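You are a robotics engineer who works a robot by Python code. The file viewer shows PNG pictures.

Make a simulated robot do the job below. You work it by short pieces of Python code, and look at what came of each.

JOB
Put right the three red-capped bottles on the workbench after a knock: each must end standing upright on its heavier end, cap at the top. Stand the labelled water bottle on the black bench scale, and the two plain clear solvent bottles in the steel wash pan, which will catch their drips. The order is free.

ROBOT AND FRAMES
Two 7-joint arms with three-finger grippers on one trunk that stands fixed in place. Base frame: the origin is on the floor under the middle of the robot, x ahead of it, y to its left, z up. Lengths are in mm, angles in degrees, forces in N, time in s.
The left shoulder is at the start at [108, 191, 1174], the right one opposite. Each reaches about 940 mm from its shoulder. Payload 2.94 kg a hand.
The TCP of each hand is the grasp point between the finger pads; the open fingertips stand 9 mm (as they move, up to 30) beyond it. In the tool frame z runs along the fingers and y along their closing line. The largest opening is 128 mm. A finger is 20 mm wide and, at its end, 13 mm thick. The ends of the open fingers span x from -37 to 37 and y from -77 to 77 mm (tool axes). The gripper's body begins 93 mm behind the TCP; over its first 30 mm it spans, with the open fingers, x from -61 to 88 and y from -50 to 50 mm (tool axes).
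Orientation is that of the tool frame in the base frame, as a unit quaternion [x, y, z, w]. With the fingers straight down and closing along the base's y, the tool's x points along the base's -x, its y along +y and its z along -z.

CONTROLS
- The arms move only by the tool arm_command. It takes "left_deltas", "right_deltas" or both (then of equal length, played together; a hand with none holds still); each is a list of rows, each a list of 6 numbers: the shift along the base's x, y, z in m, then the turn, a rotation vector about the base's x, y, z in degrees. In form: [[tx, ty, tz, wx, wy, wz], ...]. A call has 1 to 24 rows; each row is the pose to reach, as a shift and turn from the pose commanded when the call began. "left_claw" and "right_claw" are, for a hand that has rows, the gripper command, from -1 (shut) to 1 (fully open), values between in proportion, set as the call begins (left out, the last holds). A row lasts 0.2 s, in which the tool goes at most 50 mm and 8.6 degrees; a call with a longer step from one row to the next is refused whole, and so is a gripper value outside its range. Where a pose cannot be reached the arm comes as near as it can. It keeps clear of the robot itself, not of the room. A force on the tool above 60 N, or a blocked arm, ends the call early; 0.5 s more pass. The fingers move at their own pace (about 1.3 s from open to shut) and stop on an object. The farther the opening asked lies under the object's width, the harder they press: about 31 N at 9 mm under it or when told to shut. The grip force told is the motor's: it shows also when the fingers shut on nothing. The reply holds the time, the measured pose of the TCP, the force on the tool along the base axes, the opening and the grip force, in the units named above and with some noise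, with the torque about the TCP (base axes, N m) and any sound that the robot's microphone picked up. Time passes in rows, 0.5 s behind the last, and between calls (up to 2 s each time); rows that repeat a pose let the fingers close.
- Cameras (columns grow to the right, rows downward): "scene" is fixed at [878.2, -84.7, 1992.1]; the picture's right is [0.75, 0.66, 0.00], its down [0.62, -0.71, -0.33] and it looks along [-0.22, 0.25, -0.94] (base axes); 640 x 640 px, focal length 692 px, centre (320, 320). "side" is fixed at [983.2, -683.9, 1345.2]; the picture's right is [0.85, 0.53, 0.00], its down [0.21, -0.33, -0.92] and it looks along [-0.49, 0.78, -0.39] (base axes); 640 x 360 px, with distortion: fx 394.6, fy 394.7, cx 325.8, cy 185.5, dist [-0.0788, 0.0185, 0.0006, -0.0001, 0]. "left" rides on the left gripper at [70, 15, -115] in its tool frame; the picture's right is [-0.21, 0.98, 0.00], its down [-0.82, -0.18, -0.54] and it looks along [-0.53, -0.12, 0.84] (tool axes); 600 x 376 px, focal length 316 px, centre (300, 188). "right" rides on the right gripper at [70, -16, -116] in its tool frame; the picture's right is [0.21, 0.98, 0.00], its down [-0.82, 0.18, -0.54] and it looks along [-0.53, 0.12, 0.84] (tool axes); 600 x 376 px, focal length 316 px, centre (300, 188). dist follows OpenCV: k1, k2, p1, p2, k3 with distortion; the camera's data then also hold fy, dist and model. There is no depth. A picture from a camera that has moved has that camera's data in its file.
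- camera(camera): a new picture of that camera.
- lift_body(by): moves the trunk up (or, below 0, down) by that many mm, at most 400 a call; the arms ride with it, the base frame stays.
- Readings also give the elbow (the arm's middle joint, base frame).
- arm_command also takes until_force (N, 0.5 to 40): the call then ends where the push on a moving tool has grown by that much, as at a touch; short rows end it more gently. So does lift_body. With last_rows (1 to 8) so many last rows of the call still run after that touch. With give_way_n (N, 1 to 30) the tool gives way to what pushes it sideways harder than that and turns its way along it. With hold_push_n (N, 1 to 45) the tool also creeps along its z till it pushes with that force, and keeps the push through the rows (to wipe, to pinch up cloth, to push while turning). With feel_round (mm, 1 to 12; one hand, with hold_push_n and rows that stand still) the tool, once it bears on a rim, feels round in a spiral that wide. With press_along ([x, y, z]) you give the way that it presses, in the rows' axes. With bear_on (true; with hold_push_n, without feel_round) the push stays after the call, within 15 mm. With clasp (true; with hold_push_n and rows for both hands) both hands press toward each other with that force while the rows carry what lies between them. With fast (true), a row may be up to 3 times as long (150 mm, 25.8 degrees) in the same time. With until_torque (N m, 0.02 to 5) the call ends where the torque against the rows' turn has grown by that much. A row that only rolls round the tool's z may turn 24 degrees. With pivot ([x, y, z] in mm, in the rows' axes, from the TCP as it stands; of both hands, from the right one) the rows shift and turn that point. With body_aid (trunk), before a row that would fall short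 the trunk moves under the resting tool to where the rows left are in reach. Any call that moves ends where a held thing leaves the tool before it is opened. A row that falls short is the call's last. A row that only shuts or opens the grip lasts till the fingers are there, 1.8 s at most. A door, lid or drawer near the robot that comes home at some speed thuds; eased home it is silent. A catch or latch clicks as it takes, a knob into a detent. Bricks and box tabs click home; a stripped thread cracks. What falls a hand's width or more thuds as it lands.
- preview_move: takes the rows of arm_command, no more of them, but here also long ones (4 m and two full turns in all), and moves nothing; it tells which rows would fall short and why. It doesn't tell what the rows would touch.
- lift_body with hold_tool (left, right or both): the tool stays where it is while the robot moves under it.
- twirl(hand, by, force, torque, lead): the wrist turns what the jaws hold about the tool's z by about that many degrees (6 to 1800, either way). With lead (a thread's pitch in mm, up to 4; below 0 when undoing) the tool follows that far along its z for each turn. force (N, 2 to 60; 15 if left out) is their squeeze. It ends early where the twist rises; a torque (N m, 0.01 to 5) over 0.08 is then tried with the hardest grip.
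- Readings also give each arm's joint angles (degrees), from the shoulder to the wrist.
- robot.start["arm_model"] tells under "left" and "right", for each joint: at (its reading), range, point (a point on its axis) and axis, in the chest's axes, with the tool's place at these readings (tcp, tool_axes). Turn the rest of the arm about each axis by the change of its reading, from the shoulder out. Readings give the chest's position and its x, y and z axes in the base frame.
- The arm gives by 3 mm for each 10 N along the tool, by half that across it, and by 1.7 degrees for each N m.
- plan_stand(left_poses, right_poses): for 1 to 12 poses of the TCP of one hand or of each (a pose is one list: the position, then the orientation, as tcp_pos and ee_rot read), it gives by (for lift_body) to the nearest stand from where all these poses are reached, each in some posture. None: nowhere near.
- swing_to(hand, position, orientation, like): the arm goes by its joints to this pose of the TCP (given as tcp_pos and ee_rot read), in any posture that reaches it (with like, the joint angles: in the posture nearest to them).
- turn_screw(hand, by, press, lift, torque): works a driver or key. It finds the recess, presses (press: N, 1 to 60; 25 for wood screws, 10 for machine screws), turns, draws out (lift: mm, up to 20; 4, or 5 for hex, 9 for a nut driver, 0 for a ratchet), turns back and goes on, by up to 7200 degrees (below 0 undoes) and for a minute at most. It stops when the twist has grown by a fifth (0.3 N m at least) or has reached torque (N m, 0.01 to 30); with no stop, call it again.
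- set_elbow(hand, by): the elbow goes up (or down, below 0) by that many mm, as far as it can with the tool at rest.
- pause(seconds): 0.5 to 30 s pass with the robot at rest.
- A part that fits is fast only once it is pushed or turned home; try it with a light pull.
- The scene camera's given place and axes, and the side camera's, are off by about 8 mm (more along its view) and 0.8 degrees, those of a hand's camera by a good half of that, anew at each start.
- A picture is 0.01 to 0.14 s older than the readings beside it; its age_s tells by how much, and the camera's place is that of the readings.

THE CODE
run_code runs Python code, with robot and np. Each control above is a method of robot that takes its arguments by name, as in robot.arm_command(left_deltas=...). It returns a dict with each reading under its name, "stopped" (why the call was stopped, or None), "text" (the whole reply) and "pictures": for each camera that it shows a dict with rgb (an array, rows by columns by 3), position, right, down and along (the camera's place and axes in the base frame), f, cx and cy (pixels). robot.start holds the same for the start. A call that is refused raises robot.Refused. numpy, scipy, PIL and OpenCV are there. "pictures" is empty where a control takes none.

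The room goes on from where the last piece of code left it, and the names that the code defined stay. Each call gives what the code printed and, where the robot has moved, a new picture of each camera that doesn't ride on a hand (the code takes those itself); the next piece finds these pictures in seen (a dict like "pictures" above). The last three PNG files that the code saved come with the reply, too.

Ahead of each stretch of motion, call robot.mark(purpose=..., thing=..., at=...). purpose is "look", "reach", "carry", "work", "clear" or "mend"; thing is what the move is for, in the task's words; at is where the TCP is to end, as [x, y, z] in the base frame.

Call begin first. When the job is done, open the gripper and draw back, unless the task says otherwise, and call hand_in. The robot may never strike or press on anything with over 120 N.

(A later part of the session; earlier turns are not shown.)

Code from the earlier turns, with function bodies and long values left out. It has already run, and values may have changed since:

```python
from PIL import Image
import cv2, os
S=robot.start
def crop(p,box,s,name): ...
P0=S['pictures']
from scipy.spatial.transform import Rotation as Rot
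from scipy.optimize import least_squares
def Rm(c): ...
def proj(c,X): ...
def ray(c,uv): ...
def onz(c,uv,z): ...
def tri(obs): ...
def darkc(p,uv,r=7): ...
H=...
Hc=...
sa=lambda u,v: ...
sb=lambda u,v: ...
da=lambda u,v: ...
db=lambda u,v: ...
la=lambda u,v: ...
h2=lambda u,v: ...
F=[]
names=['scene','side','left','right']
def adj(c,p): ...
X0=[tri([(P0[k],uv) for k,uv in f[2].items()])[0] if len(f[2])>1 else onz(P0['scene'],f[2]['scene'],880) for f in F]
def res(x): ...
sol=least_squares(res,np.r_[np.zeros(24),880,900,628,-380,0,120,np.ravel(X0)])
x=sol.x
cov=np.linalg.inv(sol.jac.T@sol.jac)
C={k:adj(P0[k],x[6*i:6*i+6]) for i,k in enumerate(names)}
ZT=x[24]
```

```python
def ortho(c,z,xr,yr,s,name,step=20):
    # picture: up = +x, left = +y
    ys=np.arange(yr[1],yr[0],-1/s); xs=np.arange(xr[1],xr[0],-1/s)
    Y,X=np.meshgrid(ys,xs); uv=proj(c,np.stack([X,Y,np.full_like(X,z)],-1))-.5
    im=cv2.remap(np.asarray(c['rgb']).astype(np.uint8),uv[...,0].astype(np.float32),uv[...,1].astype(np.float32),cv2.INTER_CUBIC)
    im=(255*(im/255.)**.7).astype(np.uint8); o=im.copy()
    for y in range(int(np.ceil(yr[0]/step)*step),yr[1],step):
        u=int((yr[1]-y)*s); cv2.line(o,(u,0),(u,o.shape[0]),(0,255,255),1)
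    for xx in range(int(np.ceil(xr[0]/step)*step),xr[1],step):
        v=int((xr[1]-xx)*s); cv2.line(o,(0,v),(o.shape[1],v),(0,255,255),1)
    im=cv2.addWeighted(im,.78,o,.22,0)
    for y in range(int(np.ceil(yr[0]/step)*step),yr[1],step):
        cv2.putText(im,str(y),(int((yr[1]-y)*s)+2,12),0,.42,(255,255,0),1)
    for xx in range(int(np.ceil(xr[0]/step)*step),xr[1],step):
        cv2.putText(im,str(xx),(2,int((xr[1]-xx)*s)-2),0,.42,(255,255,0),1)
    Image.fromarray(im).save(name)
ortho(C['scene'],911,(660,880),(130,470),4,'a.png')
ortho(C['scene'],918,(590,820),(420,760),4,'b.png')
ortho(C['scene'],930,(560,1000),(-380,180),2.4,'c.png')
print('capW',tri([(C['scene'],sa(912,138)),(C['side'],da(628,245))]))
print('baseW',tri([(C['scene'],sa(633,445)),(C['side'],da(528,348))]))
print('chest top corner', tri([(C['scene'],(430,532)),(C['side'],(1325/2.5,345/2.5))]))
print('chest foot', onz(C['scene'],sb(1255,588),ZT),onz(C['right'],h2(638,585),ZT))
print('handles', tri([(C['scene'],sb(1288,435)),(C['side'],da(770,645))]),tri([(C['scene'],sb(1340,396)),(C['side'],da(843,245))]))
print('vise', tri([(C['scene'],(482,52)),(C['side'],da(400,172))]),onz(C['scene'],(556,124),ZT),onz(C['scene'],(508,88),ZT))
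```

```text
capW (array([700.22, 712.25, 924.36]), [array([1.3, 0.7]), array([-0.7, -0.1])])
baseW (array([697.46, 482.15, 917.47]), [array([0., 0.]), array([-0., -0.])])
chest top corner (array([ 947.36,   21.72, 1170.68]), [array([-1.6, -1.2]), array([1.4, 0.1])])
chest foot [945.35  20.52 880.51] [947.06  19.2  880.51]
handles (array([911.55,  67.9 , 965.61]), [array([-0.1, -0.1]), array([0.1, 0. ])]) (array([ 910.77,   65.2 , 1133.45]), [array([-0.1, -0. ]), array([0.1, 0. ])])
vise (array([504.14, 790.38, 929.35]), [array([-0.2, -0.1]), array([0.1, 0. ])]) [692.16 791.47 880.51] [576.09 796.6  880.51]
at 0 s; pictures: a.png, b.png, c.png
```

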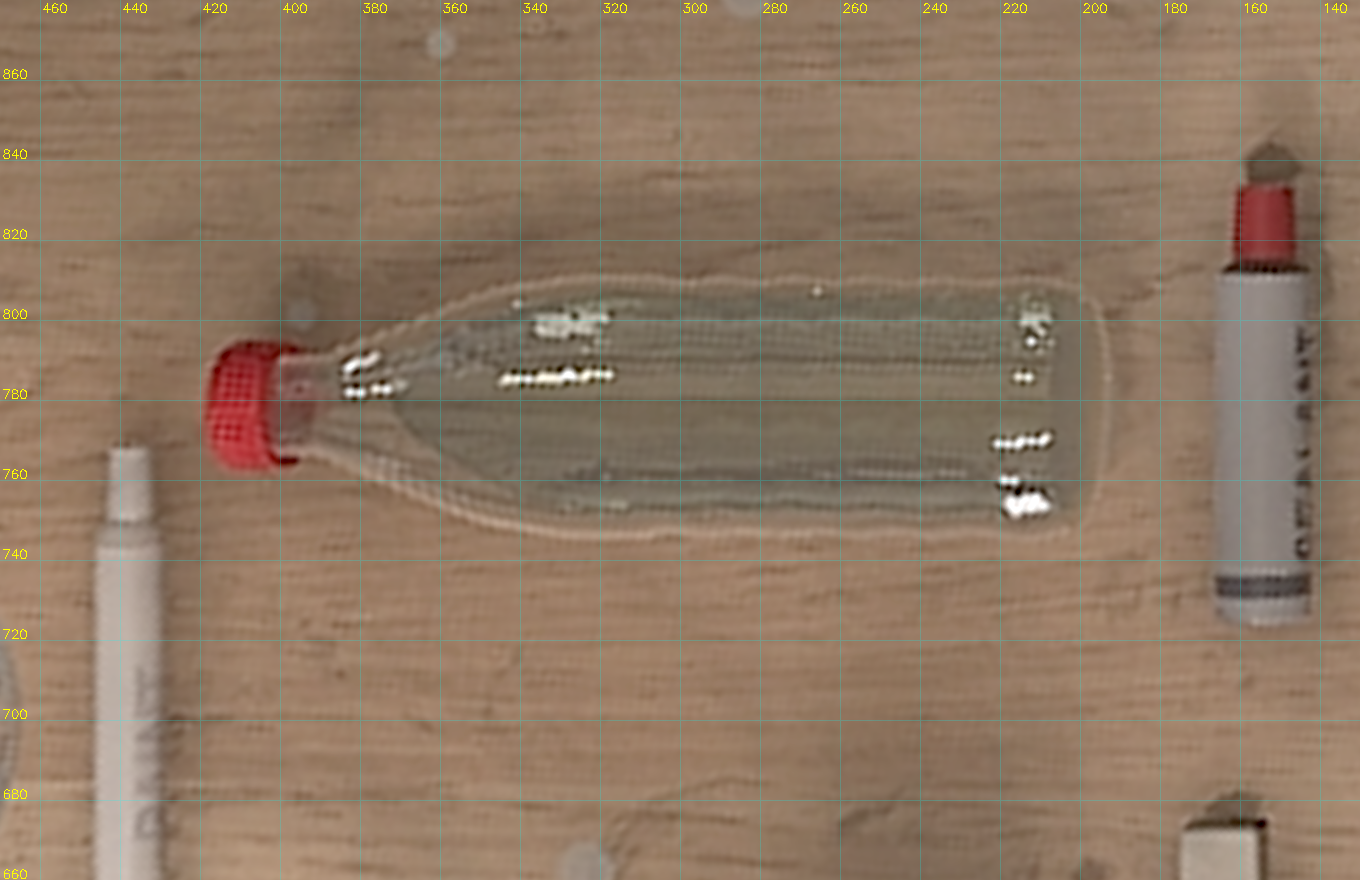

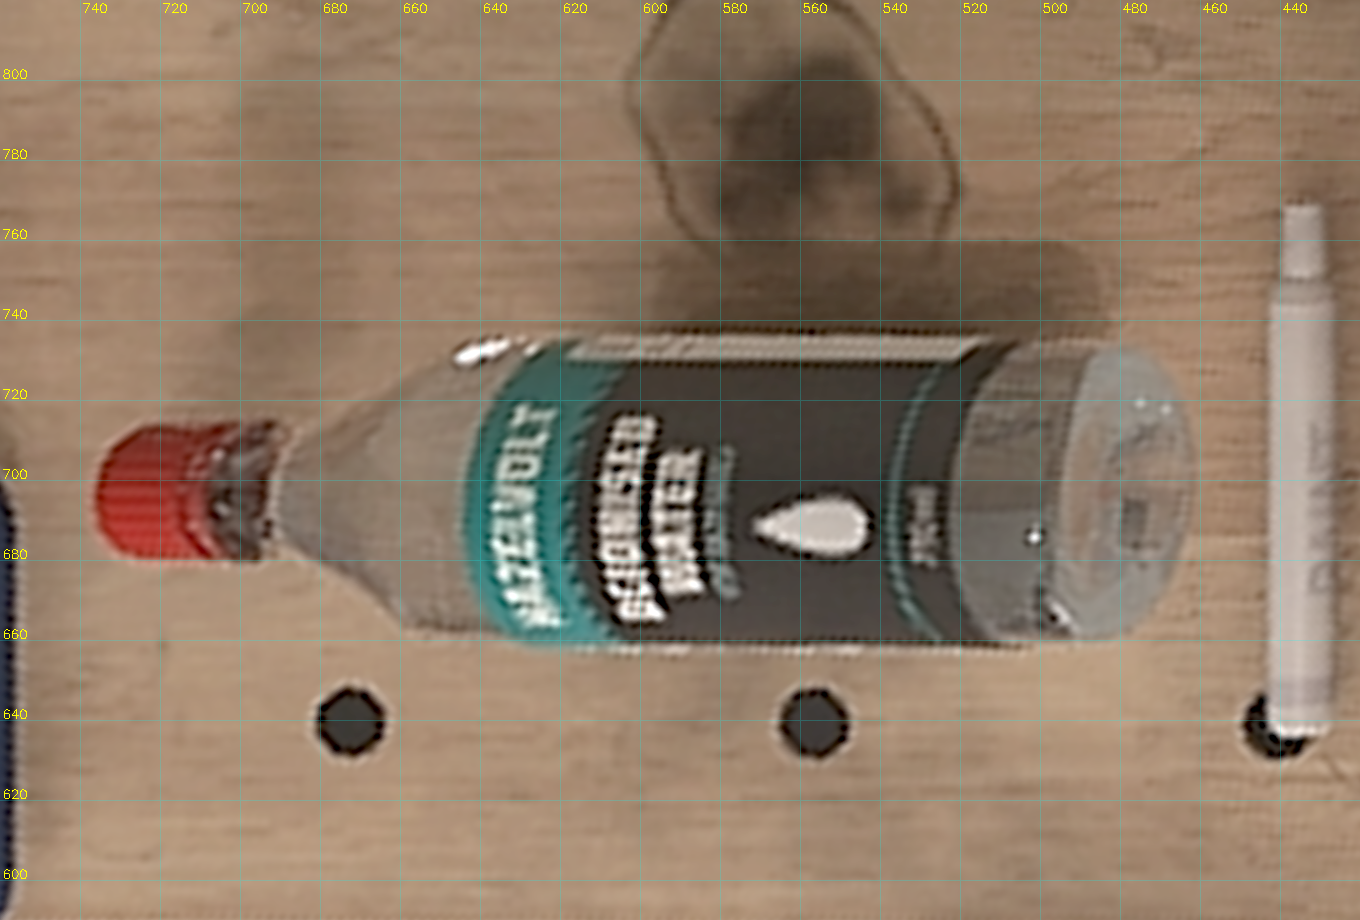

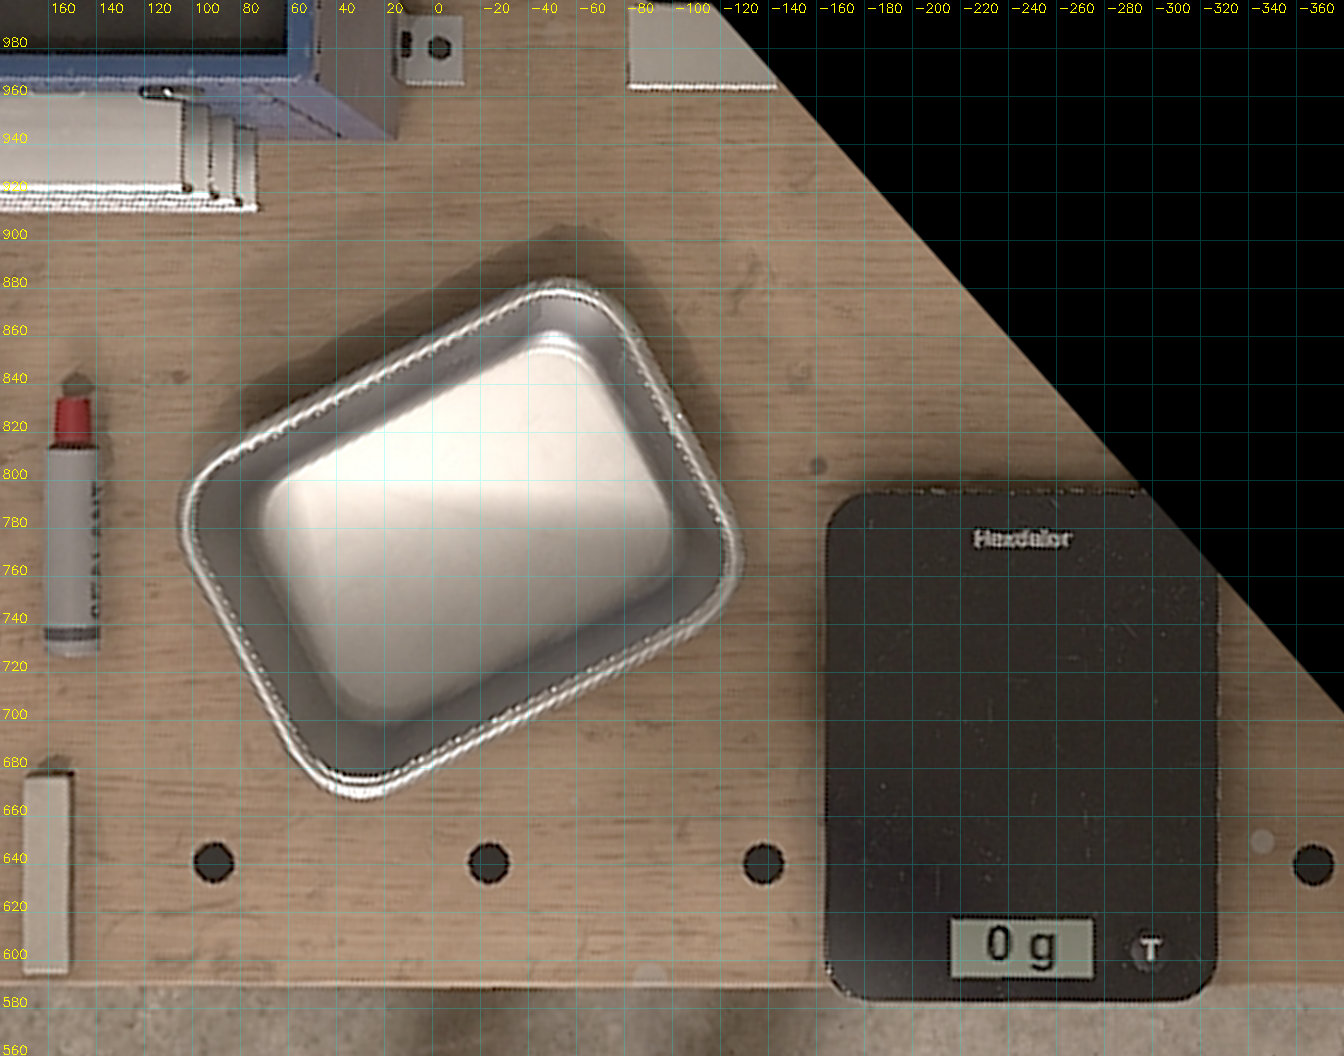

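```python
def pose(r,h): return np.array(r[h+'_tcp_pos'],float),Rot.from_quat(r[h+'_ee_rot']).as_matrix()
p,R=pose(S,'right')
def ontooly(c,uv,y,p,R):
    o=R.T@(np.array(c['position'])-p); d=R.T@ray(c,uv); return o+d*(y-o[1])/d[1]
for uv in [(294,248),(296,322),(222,402),(215,310),(190,337),(208,420),(82,560),(50,460)]: print(uv,ontooly(C['right'],h2(*uv),-64,p,R))
for uv in [(945,258),(897,335),(975,412),(1030,320),(1047,345),(987,432),(1110,570),(830,457),(803,510),(843,598),(872,550)]: print(uv,ontooly(C['right'],h2(*uv),64,p,R))
def vert(c,p0,zr,w,s,name,step=20):
    d=np.array(p0[:2])-np.array(c['position'])[:2]; d/=np.linalg.norm(d); e=np.array([d[1],-d[0]])
    us=np.arange(-w,w,1/s); zs=np.arange(zr[1],zr[0],-1/s); U,Z=np.meshgrid(us,zs)
    uv=proj(c,np.stack([p0[0]+U*e[0],p0[1]+U*e[1],Z],-1))-.5
    im=cv2.remap(np.asarray(c['rgb']).astype(np.uint8),uv[...,0].astype(np.float32),uv[...,1].astype(np.float32),cv2.INTER_CUBIC)
    im=(255*(im/255.)**.7).astype(np.uint8); o=im.copy()
    for u in range(-w,w,step): cv2.line(o,(int((u+w)*s),0),(int((u+w)*s),o.shape[0]),(0,255,255),1)
    for z in range(zr[0],zr[1],step): cv2.line(o,(0,int((zr[1]-z)*s)),(o.shape[1],int((zr[1]-z)*s)),(0,255,255),1)
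    im=cv2.addWeighted(im,.8,o,.2,0)
    for u in range(-w,w,step): cv2.putText(im,str(u),(int((u+w)*s)+2,12),0,.42,(255,255,0),1)
    for z in range(zr[0],zr[1],step): cv2.putText(im,str(z),(2,int((zr[1]-z)*s)-2),0,.42,(255,255,0),1)
    if name: Image.fromarray(im).save(name)
    return im
vert(C['side'],(612.6,240.5),(860,1100),80,4,'a.png')
vert(C['side'],(552,-109),(1120,1440),200,3,'b.png')
ortho(C['side'],930,(640,920),(-160,140),3.5,'c.png')
```

```text
(294, 248) [ 10.07 -64.     8.32]
(296, 322) [ -6.99 -64.     7.79]
(222, 402) [ -5.61 -64.   -24.28]
(215, 310) [ 11.91 -64.   -23.09]
(190, 337) [ 11.19 -64.   -30.68]
(208, 420) [ -5.93 -64.   -29.05]
(82, 560) [ -5.01 -64.   -59.56]
(50, 460) [ 11.66 -64.   -59.56]
(945, 258) [37.72 64.    4.  ]
(897, 335) [18.73 64.    5.87]
(975, 412) [ 20.83  64.   -25.46]
(1030, 320) [ 38.66  64.   -24.3 ]
(1047, 345) [ 37.35  64.   -30.13]
(987, 432) [ 20.1   64.   -30.21]
(1110, 570) [ 20.71  64.   -59.84]
(830, 457) [-16.73  64.     6.18]
(803, 510) [-34.53  64.     5.51]
(843, 598) [-32.52  64.   -23.56]
(872, 550) [-17.55  64.   -22.94]
at 0 s; pictures: a.png, b.png, c.png
```

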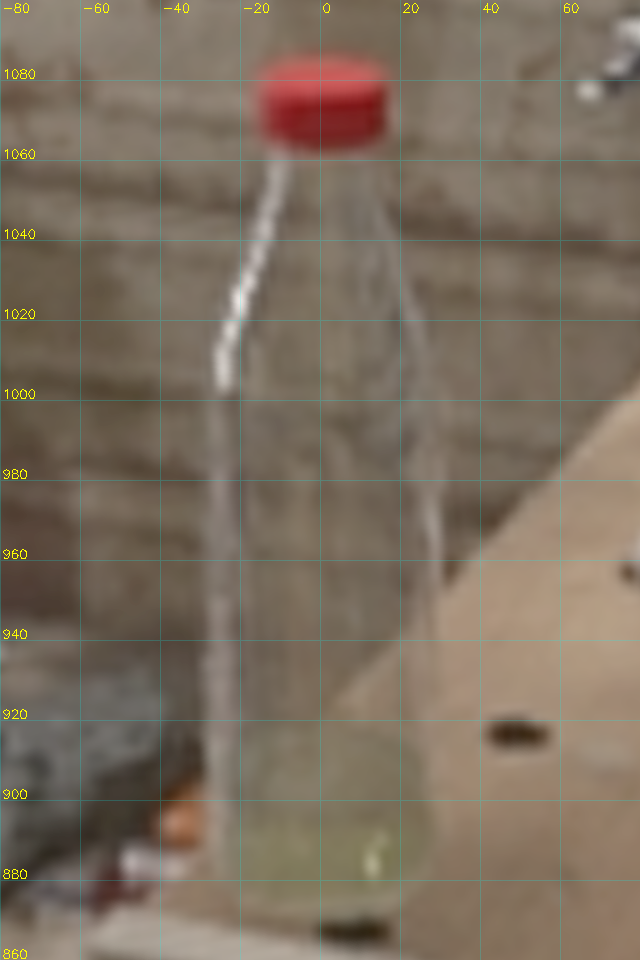

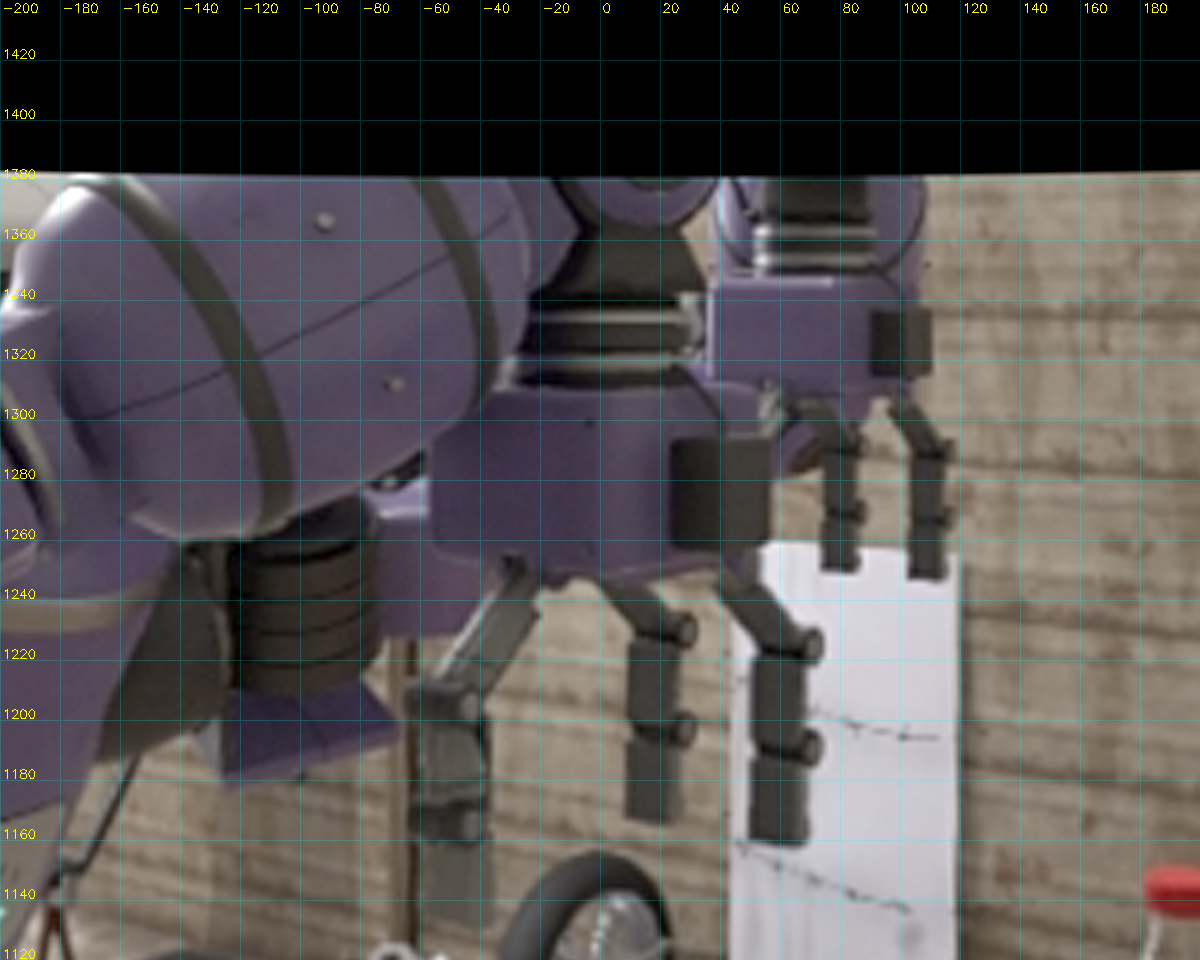

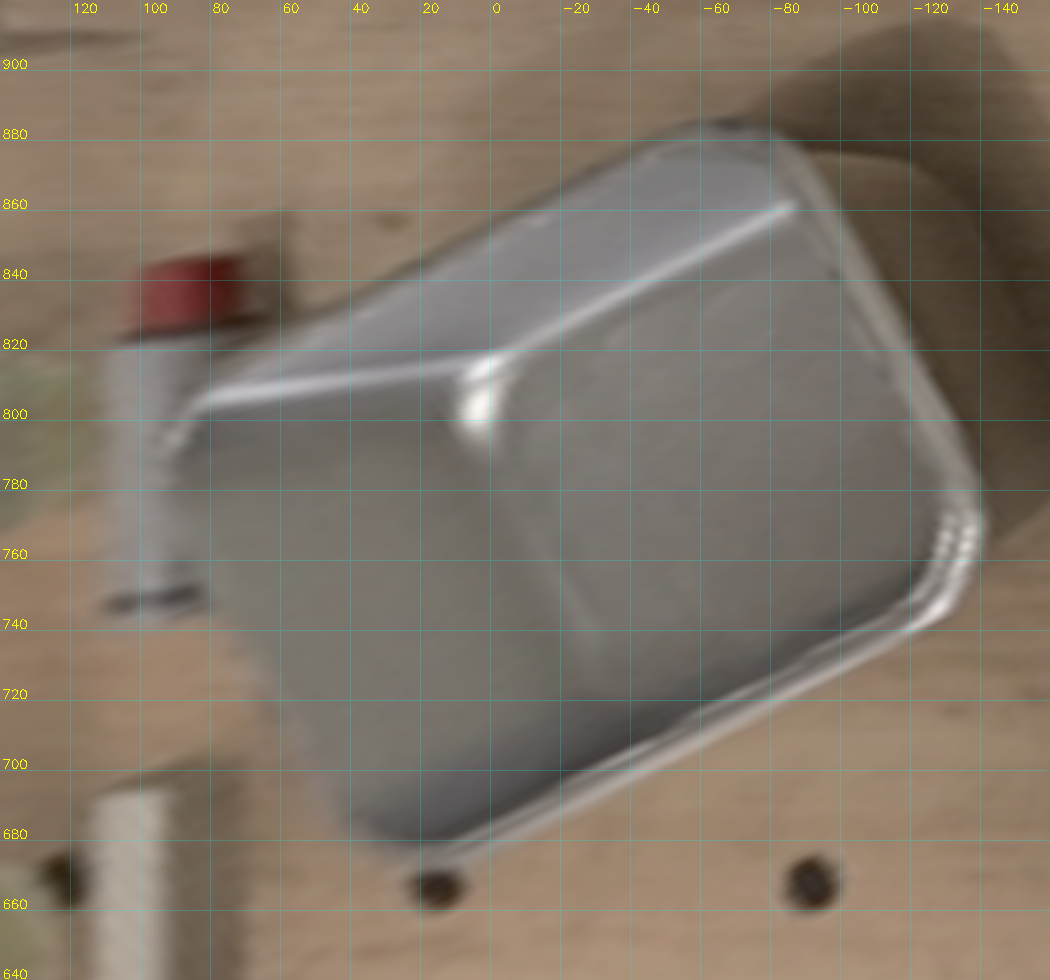

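```python
def Rz(a): return Rot.from_euler('z',a,degrees=True).as_matrix()
def Rx(a): return Rot.from_euler('x',a,degrees=True).as_matrix()
def Ry(a): return Rot.from_euler('y',a,degrees=True).as_matrix()
RH=np.array([[0,0,1],[0,-1,0],[1,0,0]],float).T   # tool x up, z ahead
def side(yaw,pitch): return Rz(yaw)@Ry(pitch)@RH
def lying(a,b): return Ry(-b)@Rx(-90)@side(90,a)   # cap to +y; b: fingers lean ahead
def q(R): return Rot.from_matrix(R).as_quat()
def P7(p,R): return [float(v) for v in list(p)+list(q(R))]
print(lying(15,0),lying(15,10))
for nm,pp,RR in [('B15,0',(778.5,294,921),lying(15,0)),('B10,10',(778.5,294,921),lying(10,10)),('W10,0',(697.5,575,921),lying(10,0)),('W10,10',(697.5,575,921),lying(10,10)),('W10,15',(697.5,575,921),lying(10,15)),('W0,10',(697.5,575,921),lying(0,10)),
   ('Bp',(758,21,975),side(-55,15)),('Wp',(700,-250,1000),side(-45,10))]:
    print(nm,robot.plan_stand(left_poses=[P7(pp,RR)])['text'])
for xx in [790,800,820,840,860,900,950]:
    print(xx,robot.plan_stand(left_poses=[P7((xx,294,921),lying(15,0))])['text'])
print(onz(C['scene'],sb(308,87),1290),onz(C['scene'],sb(238,155),1290))
```

```text
[[ 0.    1.    0.  ]
 [ 0.97 -0.   -0.26]
 [-0.26  0.   -0.97]] [[ 0.04  0.98  0.17]
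 [ 0.97 -0.   -0.26]
 [-0.25  0.17 -0.95]]
B15,0 by: None
B10,10 by: -100.0
W10,0 by: None
W10,10 by: None
W10,15 by: None
W0,10 by: -100.0
Bp by: 0.0
Wp by: 0.0
790 by: None
800 by: None
820 by: None
840 by: None
860 by: None
900 by: None
950 by: None
[ 621.12  -95.24 1290.  ] [ 620.73 -122.75 1290.  ]
at 0 s; pictures: scene, side
```

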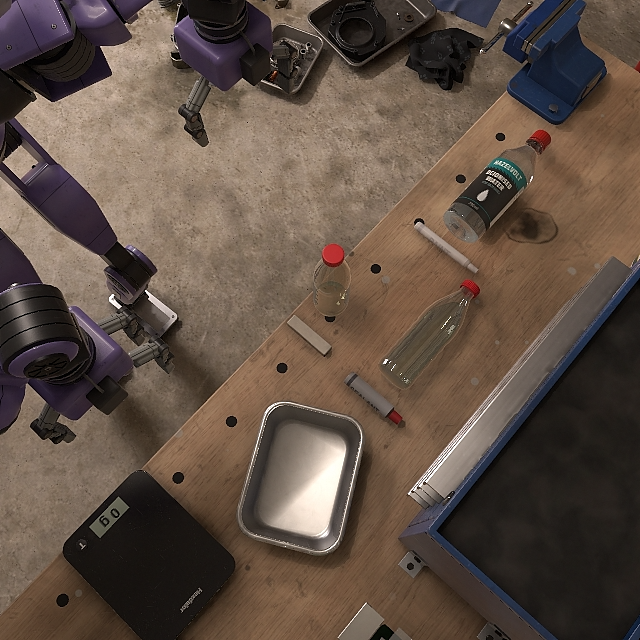

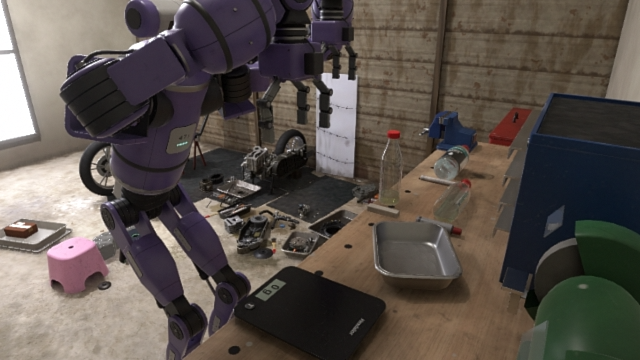

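```python
AM=S['arm_model']
def fk(h,qj,st,full=False):
    m=AM[h]; R=np.eye(3); t=np.zeros(3); pts=[]
    for i in range(7):
        a=np.array(m['axis'][i]); a=a/np.linalg.norm(a); p=np.array(m['point'][i])
        pts.append(R@p+t)
        Ri=cv2.Rodrigues(a*np.radians(qj[i]-m['at'][i]))[0]
        t=t+R@(p-Ri@p); R=R@Ri
    Rc=np.array(st['chest axes']).T; pc=np.array(st['chest position'])
    P=Rc@(R@np.array(m['tcp'])+t)+pc; RR=Rc@R@np.array(m['tool_axes']).T
    if full: return P,RR,[Rc@p+pc for p in pts]
    return P,RR
print(fk('left',S['left_joint angles'],S,True))
def ik(h,p,R,q0,st,w=0.02):
    lo,hi=np.array(AM[h]['range']).T; q0=np.clip(q0,lo+.01,hi-.01)
    def f(qj):
        P,RR=fk(h,qj,st); return np.r_[P-p,np.degrees(cv2.Rodrigues(RR@R.T)[0].ravel())*4,w*(qj-q0)]
    s=least_squares(f,q0,bounds=(lo,hi),max_nfev=60); return s.x,np.linalg.norm(s.fun[:6])
def row(p0,R0,p,R): return [float(v) for v in np.r_[(np.array(p)-p0)/1000,np.degrees(Rot.from_matrix(R@R0.T).as_rotvec())]]
pl,Rl=pose(S,'left')
for nm,pp in [('B',(778.5,290,920)),('W',(697.5,570,924))]:
    for a in (-10,0,5,10,15):
        print(nm,a,[(b,robot.plan_stand(left_poses=[P7(pp,lying(a,b))])['by']) for b in (0,5,10,15,20,25,30)])
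r=robot.preview_move(left_deltas=[row(pl,Rl,(778.5,290,920),lying(10,10))]); print(r)
r=robot.preview_move(left_deltas=[row(pl,Rl,(697.5,570,924),lying(0,10))]); print(r['text'])
```

```text
(array([ 401.94,  280.56, 1192.44]), array([[-1., -0.,  0.],
       [-0.,  1.,  0.],
       [-0.,  0., -1.]]), [array([  78.48,  126.7 , 1160.83]), array([ 109.48,  191.7 , 1172.52]), array([ 138.66,  294.21, 1196.36]), array([ 228.62,  522.56, 1271.59]), array([ 296.42,  458.32, 1333.31]), array([ 401.38,  280.1 , 1430.41]), array([ 401.48,  280.24, 1375.42])])
B -10 [(0, -100.0), (5, -100.0), (10, -100.0), (15, -100.0), (20, -100.0), (25, -100.0), (30, 0.0)]
B 0 [(0, -100.0), (5, -100.0), (10, -100.0), (15, -100.0), (20, -100.0), (25, -100.0), (30, 0.0)]
B 5 [(0, None), (5, -100.0), (10, -100.0), (15, -100.0), (20, -100.0), (25, -100.0), (30, 0.0)]
B 10 [(0, None), (5, -100.0), (10, -100.0), (15, -100.0), (20, -100.0), (25, -100.0), (30, -100.0)]
B 15 [(0, None), (5, -100.0), (10, -100.0), (15, -100.0), (20, -100.0), (25, -100.0), (30, -100.0)]
W -10 [(0, None), (5, -100.0), (10, -100.0), (15, -100.0), (20, -100.0), (25, -100.0), (30, -100.0)]
W 0 [(0, None), (5, None), (10, -100.0), (15, -100.0), (20, -100.0), (25, -100.0), (30, -100.0)]
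W 5 [(0, None), (5, None), (10, None), (15, -100.0), (20, -100.0), (25, -100.0), (30, -100.0)]
W 10 [(0, None), (5, None), (10, None), (15, -100.0), (20, -100.0), (25, -100.0), (30, -100.0)]
W 15 [(0, None), (5, None), (10, None), (15, None), (20, -100.0), (25, -100.0), (30, -100.0)]
{'stopped': None, 'text': 'left hand would fall short: row 1 (row 1: joint 7 at its end (1 is at the shoulder); short by 265.0 mm and 53.0 degrees; another posture of the arm reaches the last pose; with body_aid the robot looks for a place from which the rows are in reach)', 'left hand would fall short': 'row 1 (row 1: joint 7 at its end (1 is at the shoulder); short by 265.0 mm and 53.0 degrees; another posture of the arm reaches the last pose; with body_aid the robot looks for a place from which the rows are in reach)', 'pictures': {}}
left hand would fall short: row 1 (row 1: joint 7 at its end (1 is at the shoulder); short by 332.0 mm and 61.0 degrees; another posture of the arm reaches the last pose; with body_aid the robot looks for a place from which the rows are in reach)
at 0 s; pictures: scene, side
```

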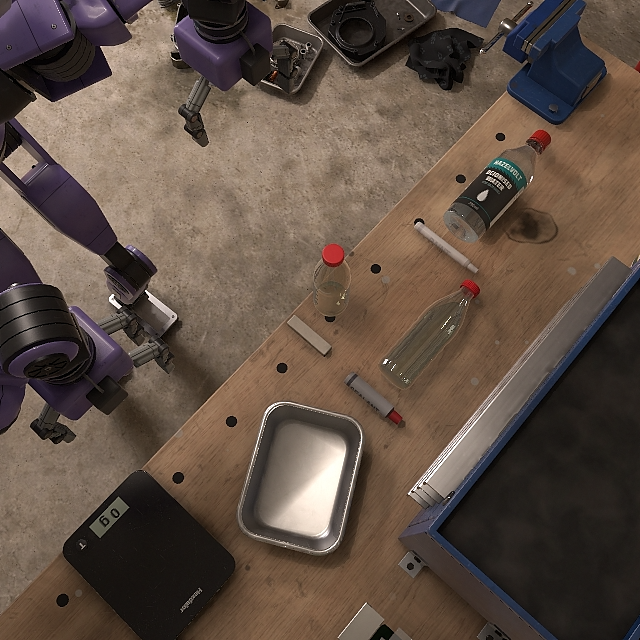

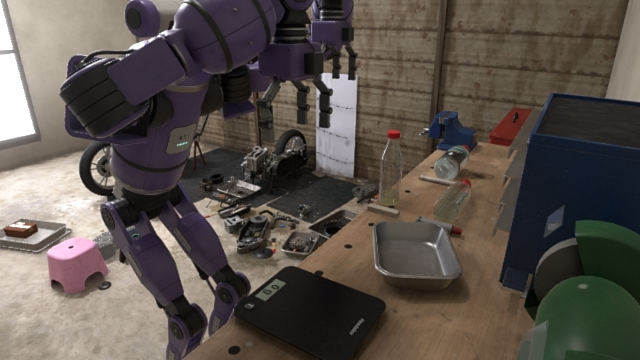

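```python
rng=np.random.default_rng(0)
FL=Rz(180)
def sols(h,p,R,st,n=25):
    lo,hi=np.array(AM[h]['range']).T; out=[]
    for i in range(n):
        q0=rng.uniform(lo,hi); q0[:4]=np.array([90,40,rng.uniform(-100,40),50])
        qq,e=ik(h,np.array(p,float),R,q0,st,w=0.005)
        if e<1: out.append(qq)
    out.sort(key=lambda v:(v[5]>0,v[2])); return out
for nm,pp,RR in [('B',(778.5,290,920),lying(10,10)),('W',(697.5,575,924),lying(0,15)),('Bp',(758,21,975),side(-50,10)),('Wp',(700,-250,1005),side(-45,0))]:
    print(nm)
    for s in sols('left',pp,RR,S,14): print('  ',np.round(s),'elbow',np.round(fk('left',s,S,True)[2][3]))
```

```text
B
   [100.  62. -61.  57.  92. -78. -74.] elbow [ 408.  401. 1149.]
   [ 95.  60. -49.  57.  84. -83. -74.] elbow [ 408.  397. 1125.]
   [  85.   43.   -6.   57.   46. -102.  -83.] elbow [ 418.  339. 1043.]
   [  87.   31.   17.   57.   20. -109.  -94.] elbow [ 430.  282. 1021.]
   [117.  65. -97.  58. -64.  65. 102.] elbow [ 412.  392. 1216.]
   [113.  65. -89.  58. -70.  68. 104.] elbow [ 411.  397. 1201.]
   [105.  64. -73.  57. -80.  74. 105.] elbow [ 409.  402. 1172.]
   [ 98.  62. -57.  57. -91.  80. 106.] elbow [ 408.  400. 1141.]
   [  93.   57.  -41.   57. -102.   87.  105.] elbow [ 409.  392. 1109.]
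   [  85.   41.   -2.   57. -138.  103.   95.] elbow [ 420.  332. 1038.]
   [105.  11.  72.  57. 138. 103.  55.] elbow [ 460.  154. 1078.]
W
   [ 98.  85. -77.  54. 105. -67. -99.] elbow [ 311.  496. 1196.]
   [ 87.  83. -57.  54.  95. -72. -98.] elbow [ 308.  499. 1168.]
   [ 85.  82. -52.  54.  92. -74. -98.] elbow [ 307.  499. 1162.]
   [  71.   70.   -9.   53.   62.  -89. -102.] elbow [ 319.  480. 1087.]
   [  71.   65.    1.   53.   52.  -94. -105.] elbow [ 328.  467. 1067.]
   [107.  86. -93.  54. -67.  63.  79.] elbow [ 315.  491. 1215.]
   [105.  86. -90.  54. -68.  63.  80.] elbow [ 314.  492. 1212.]
   [102.  86. -85.  54. -71.  65.  80.] elbow [ 313.  493. 1206.]
   [  73.   56.   18.   53. -147.  100.   69.] elbow [ 350.  436. 1042.]
Bp
   [ 84.  64. -63.  94. 164.  -0.  93.] elbow [ 371.  432. 1082.]
   [ 84.  64. -63.  94. 152.  -0. 105.] elbow [ 370.  432. 1081.]
   [ 71.  55. -40.  94.  85. -15. 159.] elbow [ 348.  417. 1007.]
   [ 59.  26.  -2.  93.  68. -48. 144.] elbow [313. 295. 881.]
   [ 59.  24.  -1.  93.  67. -50. 143.] elbow [312. 286. 877.]
   [ 63.   3.  22.  93.  53. -70. 130.] elbow [309. 163. 863.]
   [  86.   64.  -65.   94.   69.    1. -172.] elbow [ 372.  432. 1087.]
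   [  85.   64.  -65.   94.   69.    1. -172.] elbow [ 372.  432. 1087.]
   [  85.   64.  -64.   94.   38.    0. -141.] elbow [ 371.  432. 1084.]
   [  85.   64.  -64.   94.   36.    0. -139.] elbow [ 371.  432. 1084.]
   [  85.   64.  -64.   94.    8.    0. -111.] elbow [ 371.  432. 1083.]
   [ 80.  62. -57.  94. -86.   4. -20.] elbow [ 364.  430. 1061.]
   [  60.   33.  -10.   93. -108.   40.  -32.] elbow [319. 332. 901.]
   [ 132.  -11.  137.   94.  164.   97. -121.] elbow [ 410.  -19. 1180.]
Wp
   [103.  34. -83.  92. -29. -40. -70.] elbow [ 461.  239. 1084.]
   [  83.   26.  -55.   92.  -17.  -30. -110.] elbow [410. 231. 967.]
   [  80.   24.  -51.   92.  -14.  -29. -117.] elbow [400. 224. 950.]
   [  77.   21.  -47.   92.  -10.  -28. -125.] elbow [388. 216. 935.]
   [ 63.  -2. -19.  91.  19. -31. 172.] elbow [295. 112. 863.]
   [ 60. -23.   2.  91.  28. -40. 135.] elbow [232.   7. 878.]
   [106.  34. -88.  92. 150.  41. 115.] elbow [ 466.  234. 1103.]
   [ 93.  32. -70.  92. 155.  35.  94.] elbow [ 442.  243. 1030.]
   [ 89.  30. -64.  92. 157.  32.  85.] elbow [ 431.  240. 1004.]
   [  64.    2.  -23.   91. -164.   29.   -0.] elbow [307. 129. 867.]
   [  64.    2.  -23.   91. -164.   29.   -0.] elbow [307. 129. 867.]
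   [  64.    2.  -23.   91. -164.   29.   -0.] elbow [307. 129. 867.]
   [  64.    2.  -23.   91. -164.   29.   -1.] elbow [307. 128. 867.]
   [  63.   -4.  -17.   91. -160.   31.  -12.] elbow [288. 103. 862.]
at 0 s; pictures: none, as the robot has not moved
```

```python
A=np.array([612.6,240.5,970.])
def track(h,poses,q0,st):
    out=[];qq=np.array(q0,float)
    for p,R in poses:
        qq,e=ik(h,p,R,qq,st,w=0.05); out.append((qq,e))
    return out
RA=side(55,20)
for nm,pp,RR in [('pre',A-100*RA[:,2],RA),('A',A-8*RA[:,2],RA),('P1',np.array([794,-45,972.]),side(28,20))]:
    print(nm)
    for q0 in ([90,55,-60,90,-60,40,-50],[80,45,-45,90,-60,40,-50],[105,55,-75,90,-60,40,-50]):
        s,e=ik('right',pp,RR,np.array(q0,float),S); print('  ',np.round(s),round(e,1),np.round(fk('right',s,S,True)[2][3]))
ortho(C['scene'],882,(640,920),(-160,140),3.5,'a.png')
ortho(C['scene'],923,(640,920),(-160,140),3.5,'b.png')
ortho(C['right'],882,(640,920),(-160,140),3.5,'c.png')
```

```text
pre
   [  63.   25.  -31.  125. -150.   62.   15.] 0.0 [ 327. -270.  884.]
   [  60.   20.  -27.  125. -150.   66.    9.] 0.0 [ 309. -244.  865.]
   [ 127.   53. -107.  126.   -7.  -41.  -69.] 0.0 [ 446. -315. 1249.]
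A
   [  68.   17.  -34.  108. -153.   55.   11.] 0.0 [ 343. -208.  887.]
   [  65.   12.  -30.  108. -154.   57.    5.] 0.0 [ 324. -186.  872.]
   [ 125.   40. -106.  109.   -7.  -37.  -66.] 0.0 [ 469. -241. 1223.]
P1
   [  65.   36.  -18.   98. -149.   48.   14.] 0.0 [ 343. -332.  925.]
   [  65.   36.  -18.   98. -149.   48.   15.] 0.1 [ 343. -333.  925.]
   [  66.   39.  -22.   98. -149.   46.   19.] 0.1 [ 347. -347.  938.]
at 0 s; pictures: a.png, b.png, c.png
```

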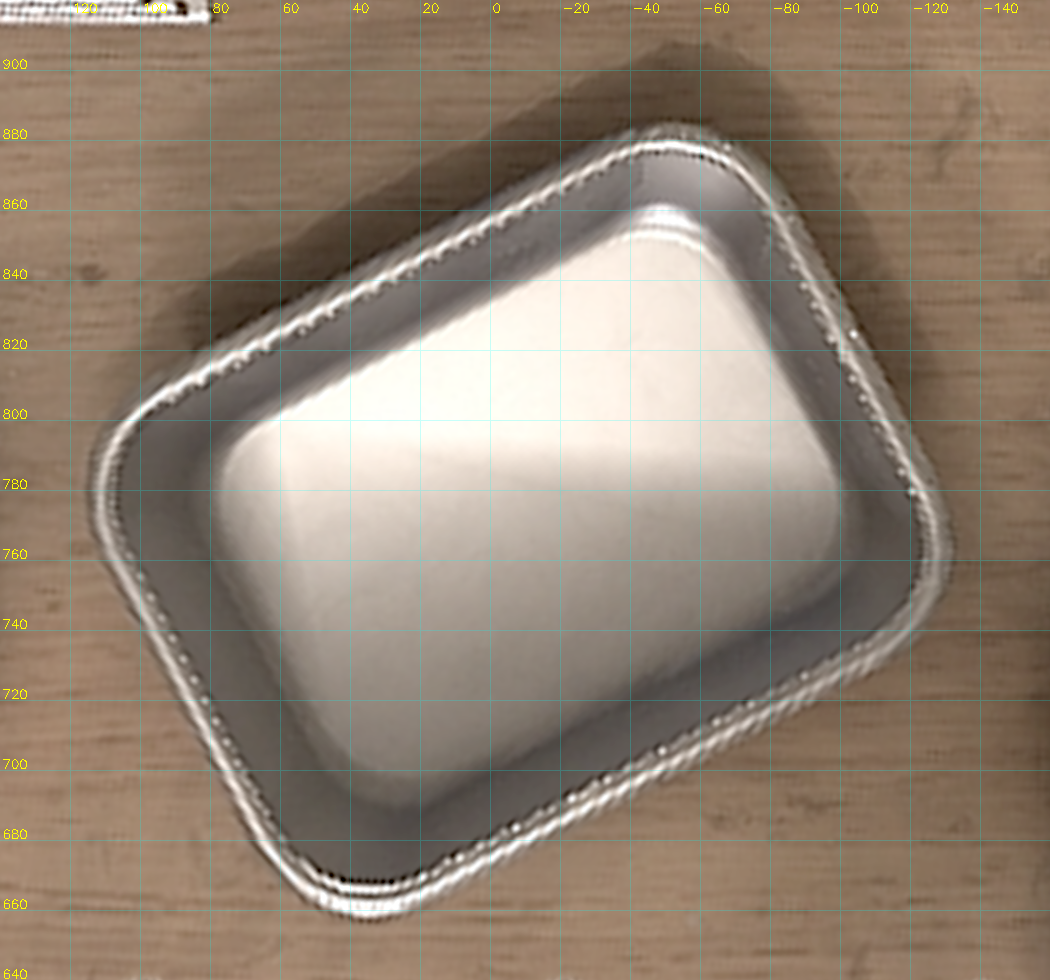

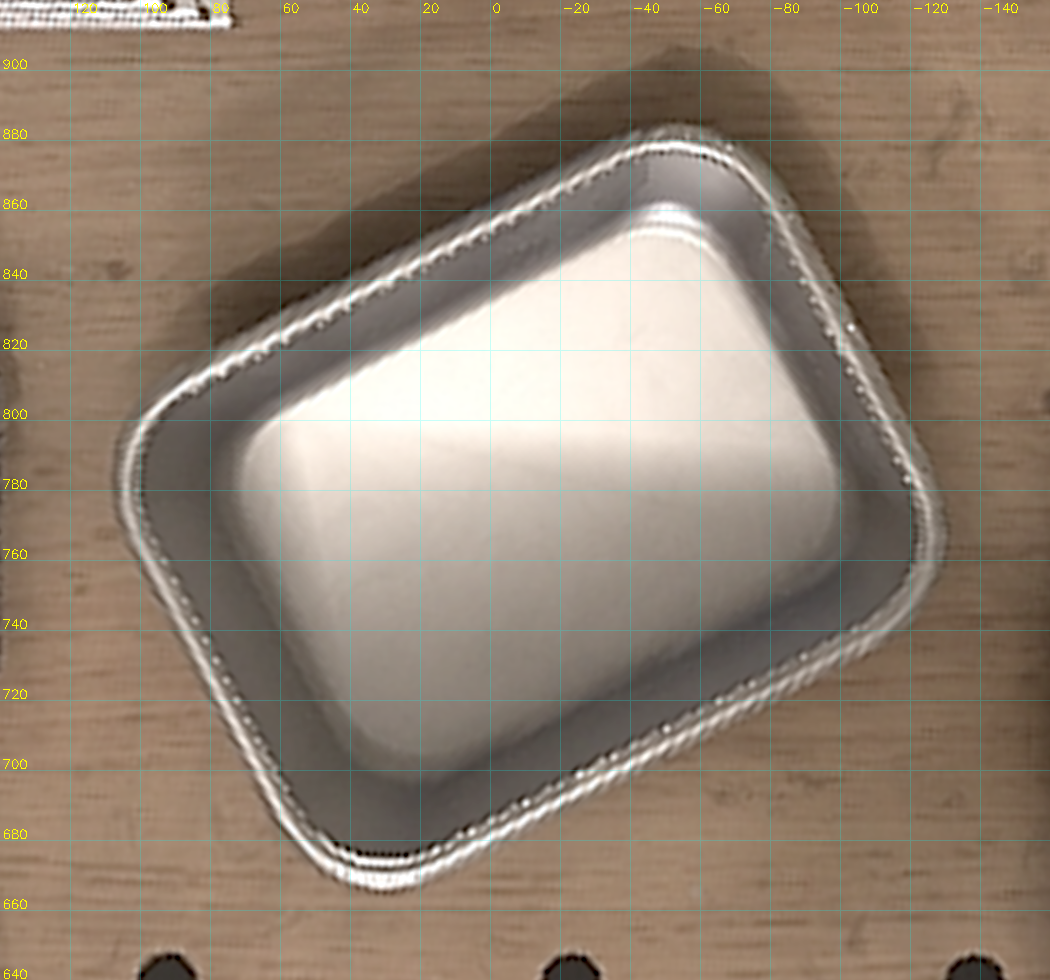

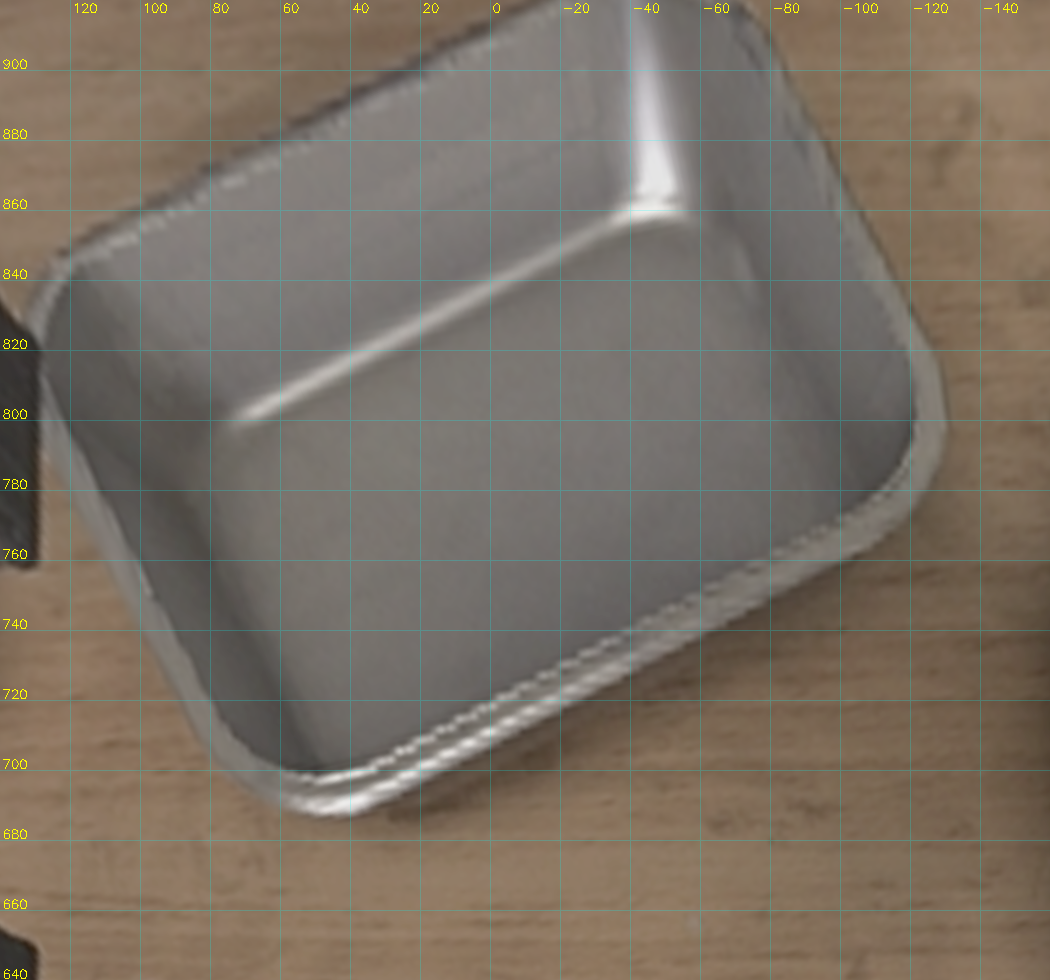

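```python
from scipy.spatial.transform import Slerp, RotationSpline
from scipy.special import comb
CMD={h:pose(S,h) for h in('left','right')}
LAST=S
def bez(pts):
    pts=np.array(pts,float); n=len(pts)-1
    return lambda s: sum(comb(n,i)*s**i*(1-s)**(n-i)*pts[i] for i in range(n+1))
def sm(s,a=0,b=1):
    t=np.clip((s-a)/(b-a),0,1); return t*t*(3-2*t)
def lin(s,a=0,b=1): return float(np.clip((s-a)/(b-a),0,1))
def slerp(R0,R1,t): return Rot.from_rotvec(Rot.from_matrix(R1@R0.T).as_rotvec()*t).as_matrix()@R0
def ang(R0,R1): return np.degrees(Rot.from_matrix(R1@R0.T).magnitude())
def sample(fn,v=42,w=8.2,ein=(.45,.8),eout=(.75,.4)):
    ss=np.linspace(0,1,301); ps=[fn(s) for s in ss]
    d=np.r_[0,np.cumsum([((np.linalg.norm(b[0]-a[0])/v)**4+(ang(a[1],b[1])/w)**4)**.25+1e-9 for a,b in zip(ps,ps[1:])])]
    k=max(0,int(np.ceil(d[-1]-sum(ein)-sum(eout))))
    wts=np.array(list(ein)+[1]*k+list(eout)); c=np.cumsum(wts)/wts.sum()*d[-1]
    return [fn(s) for s in np.interp(c,d,ss)]
def rows(h,poses): return [row(*CMD[h],p,R) for p,R in poses]
def prev(h,poses): return robot.preview_move(**{h+'_deltas':rows(h,poses)})['text']
def claw(g): return float(g/64-1)
def go(h,poses,g=None,**kw):
    global LAST
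    a={h+'_deltas':rows(h,poses)}
    if g is not None: a[h+'_claw']=claw(g)
    r=robot.arm_command(**a,**kw); LAST=r
    CMD[h]=pose(r,h) if r['stopped'] else (np.array(poses[-1][0],float),poses[-1][1])
    print('\n'.join(l for l in r['text'].split('\n') if not l.startswith('left_' if h=='right' else 'right_')))
    p,R=pose(r,h); print('err',p-poses[-1][0],np.degrees(Rot.from_matrix(R@poses[-1][1].T).as_rotvec()))
    return r
RA=side(50,20); gA=A-6*RA[:,2]; preA=gA-85*RA[:,2]
q0=np.array(S['right_joint angles'])
q1,e=ik('right',preA,RA,np.array([115,50,-95,120,-30,-35,-60.]),S); print(q1,e,fk('right',q1,S,True)[2][3])
for s in np.linspace(0,1,9):
    p,R=fk('right',q0+(q1-q0)*s,S); print(np.round(p),R[:,2],R[:,0],ang(R,slerp(CMD['right'][1],RA,s)))
print(ang(CMD['right'][1],RA))
pb=bez([CMD['right'][0],(560,0,1140),preA-60*RA[:,2],preA])
path=sample(lambda s:(pb(s),slerp(CMD['right'][1],RA,s)),w=8.4); print(len(path))
print(prev('right',path))
for qq,e in track('right',path,q0,S): print(np.round(qq),round(e,1))
```

```text
[ 126.96   48.78 -106.42  126.43   -2.71  -49.56  -69.21] 0.007954636171815972 [ 454.83 -289.31 1244.9 ]
[ 554. -109. 1156.] [ 0. -0. -1.] [-1.  0. -0.] 0.07064111521317287
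[ 527.   -9. 1126.] [-0.09  0.27 -0.96] [-1.   -0.02  0.08] 15.335242468766351
[ 488.   78. 1114.] [-0.2   0.5  -0.84] [-0.97  0.    0.24] 26.34169583734123
[ 454.  148. 1116.] [-0.28  0.7  -0.65] [-0.9   0.05  0.44] 32.70849938928729
[ 439.  201. 1122.] [-0.27  0.85 -0.45] [-0.75  0.11  0.65] 34.39624352943835
[ 449.  235. 1120.] [-0.14  0.95 -0.29] [-0.53  0.18  0.83] 31.58278705790393
[ 480.  245. 1098.] [ 0.08  0.97 -0.22] [-0.27  0.23  0.94] 24.61615597885129
[ 521.  227. 1056.] [ 0.35  0.9  -0.25] [0.   0.26 0.96] 13.937576010538768
[ 558.  175. 1001.] [ 0.6   0.72 -0.34] [0.22 0.26 0.94] 0.0018601749814640299
139.5208879450863
19
every row is in reach
[ 118.   62.  -49.   99.  -75.  114. -108.] 0.0
[ 117.   62.  -49.   98.  -73.  111. -103.] 0.0
[115.  61. -48.  98. -72. 107. -96.] 0.0
[114.  61. -48.  99. -71. 102. -89.] 0.0
[111.  61. -47. 100. -70.  97. -82.] 0.0
[109.  61. -46. 102. -71.  91. -76.] 0.0
[106.  61. -46. 105. -72.  85. -68.] 0.0
[104.  61. -45. 108. -74.  79. -61.] 0.0
[101.  60. -45. 111. -77.  72. -53.] 0.0
[ 98.  60. -46. 114. -81.  66. -45.] 0.0
[ 95.  59. -46. 117. -87.  60. -35.] 0.0
[ 92.  58. -46. 119. -96.  56. -24.] 0.0
[  89.   55.  -46.  122. -106.   53.  -12.] 0.0
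[  85.   52.  -45.  124. -117.   52.   -1.] 0.0
[  81.   47.  -44.  125. -128.   54.   10.] 0.0
[  77.   42.  -43.  126. -139.   56.   18.] 0.0
[  73.   37.  -42.  126. -149.   59.   25.] 0.0
[  70.   32.  -41.  126. -156.   61.   30.] 0.0
[  69.   30.  -41.  126. -160.   62.   32.] 0.0
at 0 s; pictures: scene, side
```

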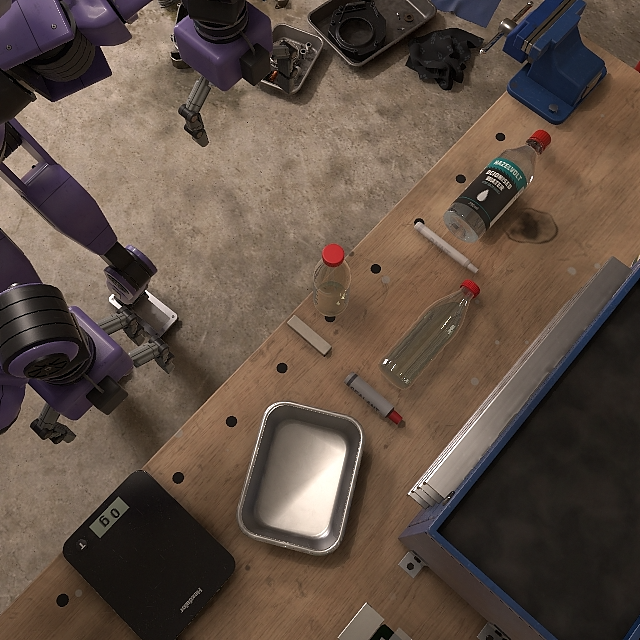

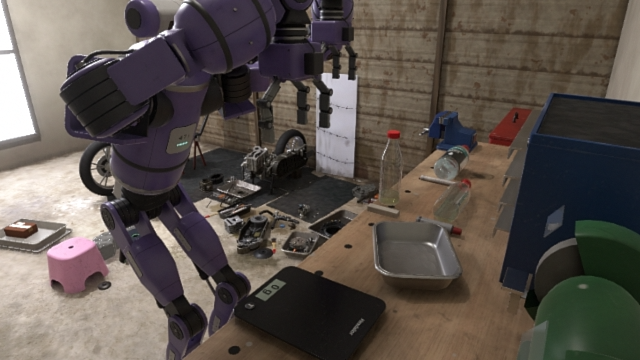

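```python
RA=side(70,20); gA=A-6*RA[:,2]; preA=gA-85*RA[:,2]
P1=np.array([794,-46,971.5]); RP1=side(48,20); gP1=P1-6*RP1[:,2]
pb=bez([CMD['right'][0],(555,-30,1130),preA-70*RA[:,2],preA])
path=sample(lambda s:(pb(s),slerp(CMD['right'][1],RA,s)),w=8.4); print(len(path))
U=np.array([0,0,1.])
rest=[(gA,RA),(gA+75*U,RA),(gP1+75*U,RP1),(gP1,RP1),(gP1-110*RP1[:,2],RP1)]
print(prev('right',path+rest))
for qq,e in track('right',path+rest,q0,S)[-7:]: print(np.round(qq),round(e,1),np.round(fk('right',qq,S,True)[2][3]))
```

```text
17
every row is in reach
[  79.   47.  -45.  114. -114.   37.    0.] 0.0 [ 390. -359. 1008.]
[  77.   45.  -44.  114. -119.   38.    5.] 0.0 [ 385. -352.  993.]
[  81.   34.  -49.  101. -124.   36.    3.] 0.0 [ 407. -279.  978.]
[  87.   35.  -45.  104. -121.   42.    8.] 0.0 [ 429. -275. 1015.]
[  78.   55.  -30.   91. -101.   39.  -12.] 0.1 [ 375. -403. 1038.]
[  72.   52.  -31.   88. -100.   33.  -19.] 0.0 [ 361. -397. 1003.]
[ 61.  65. -22. 103. -93.  34. -17.] 0.0 [ 294. -475. 1030.]
at 0 s; pictures: scene, side
```

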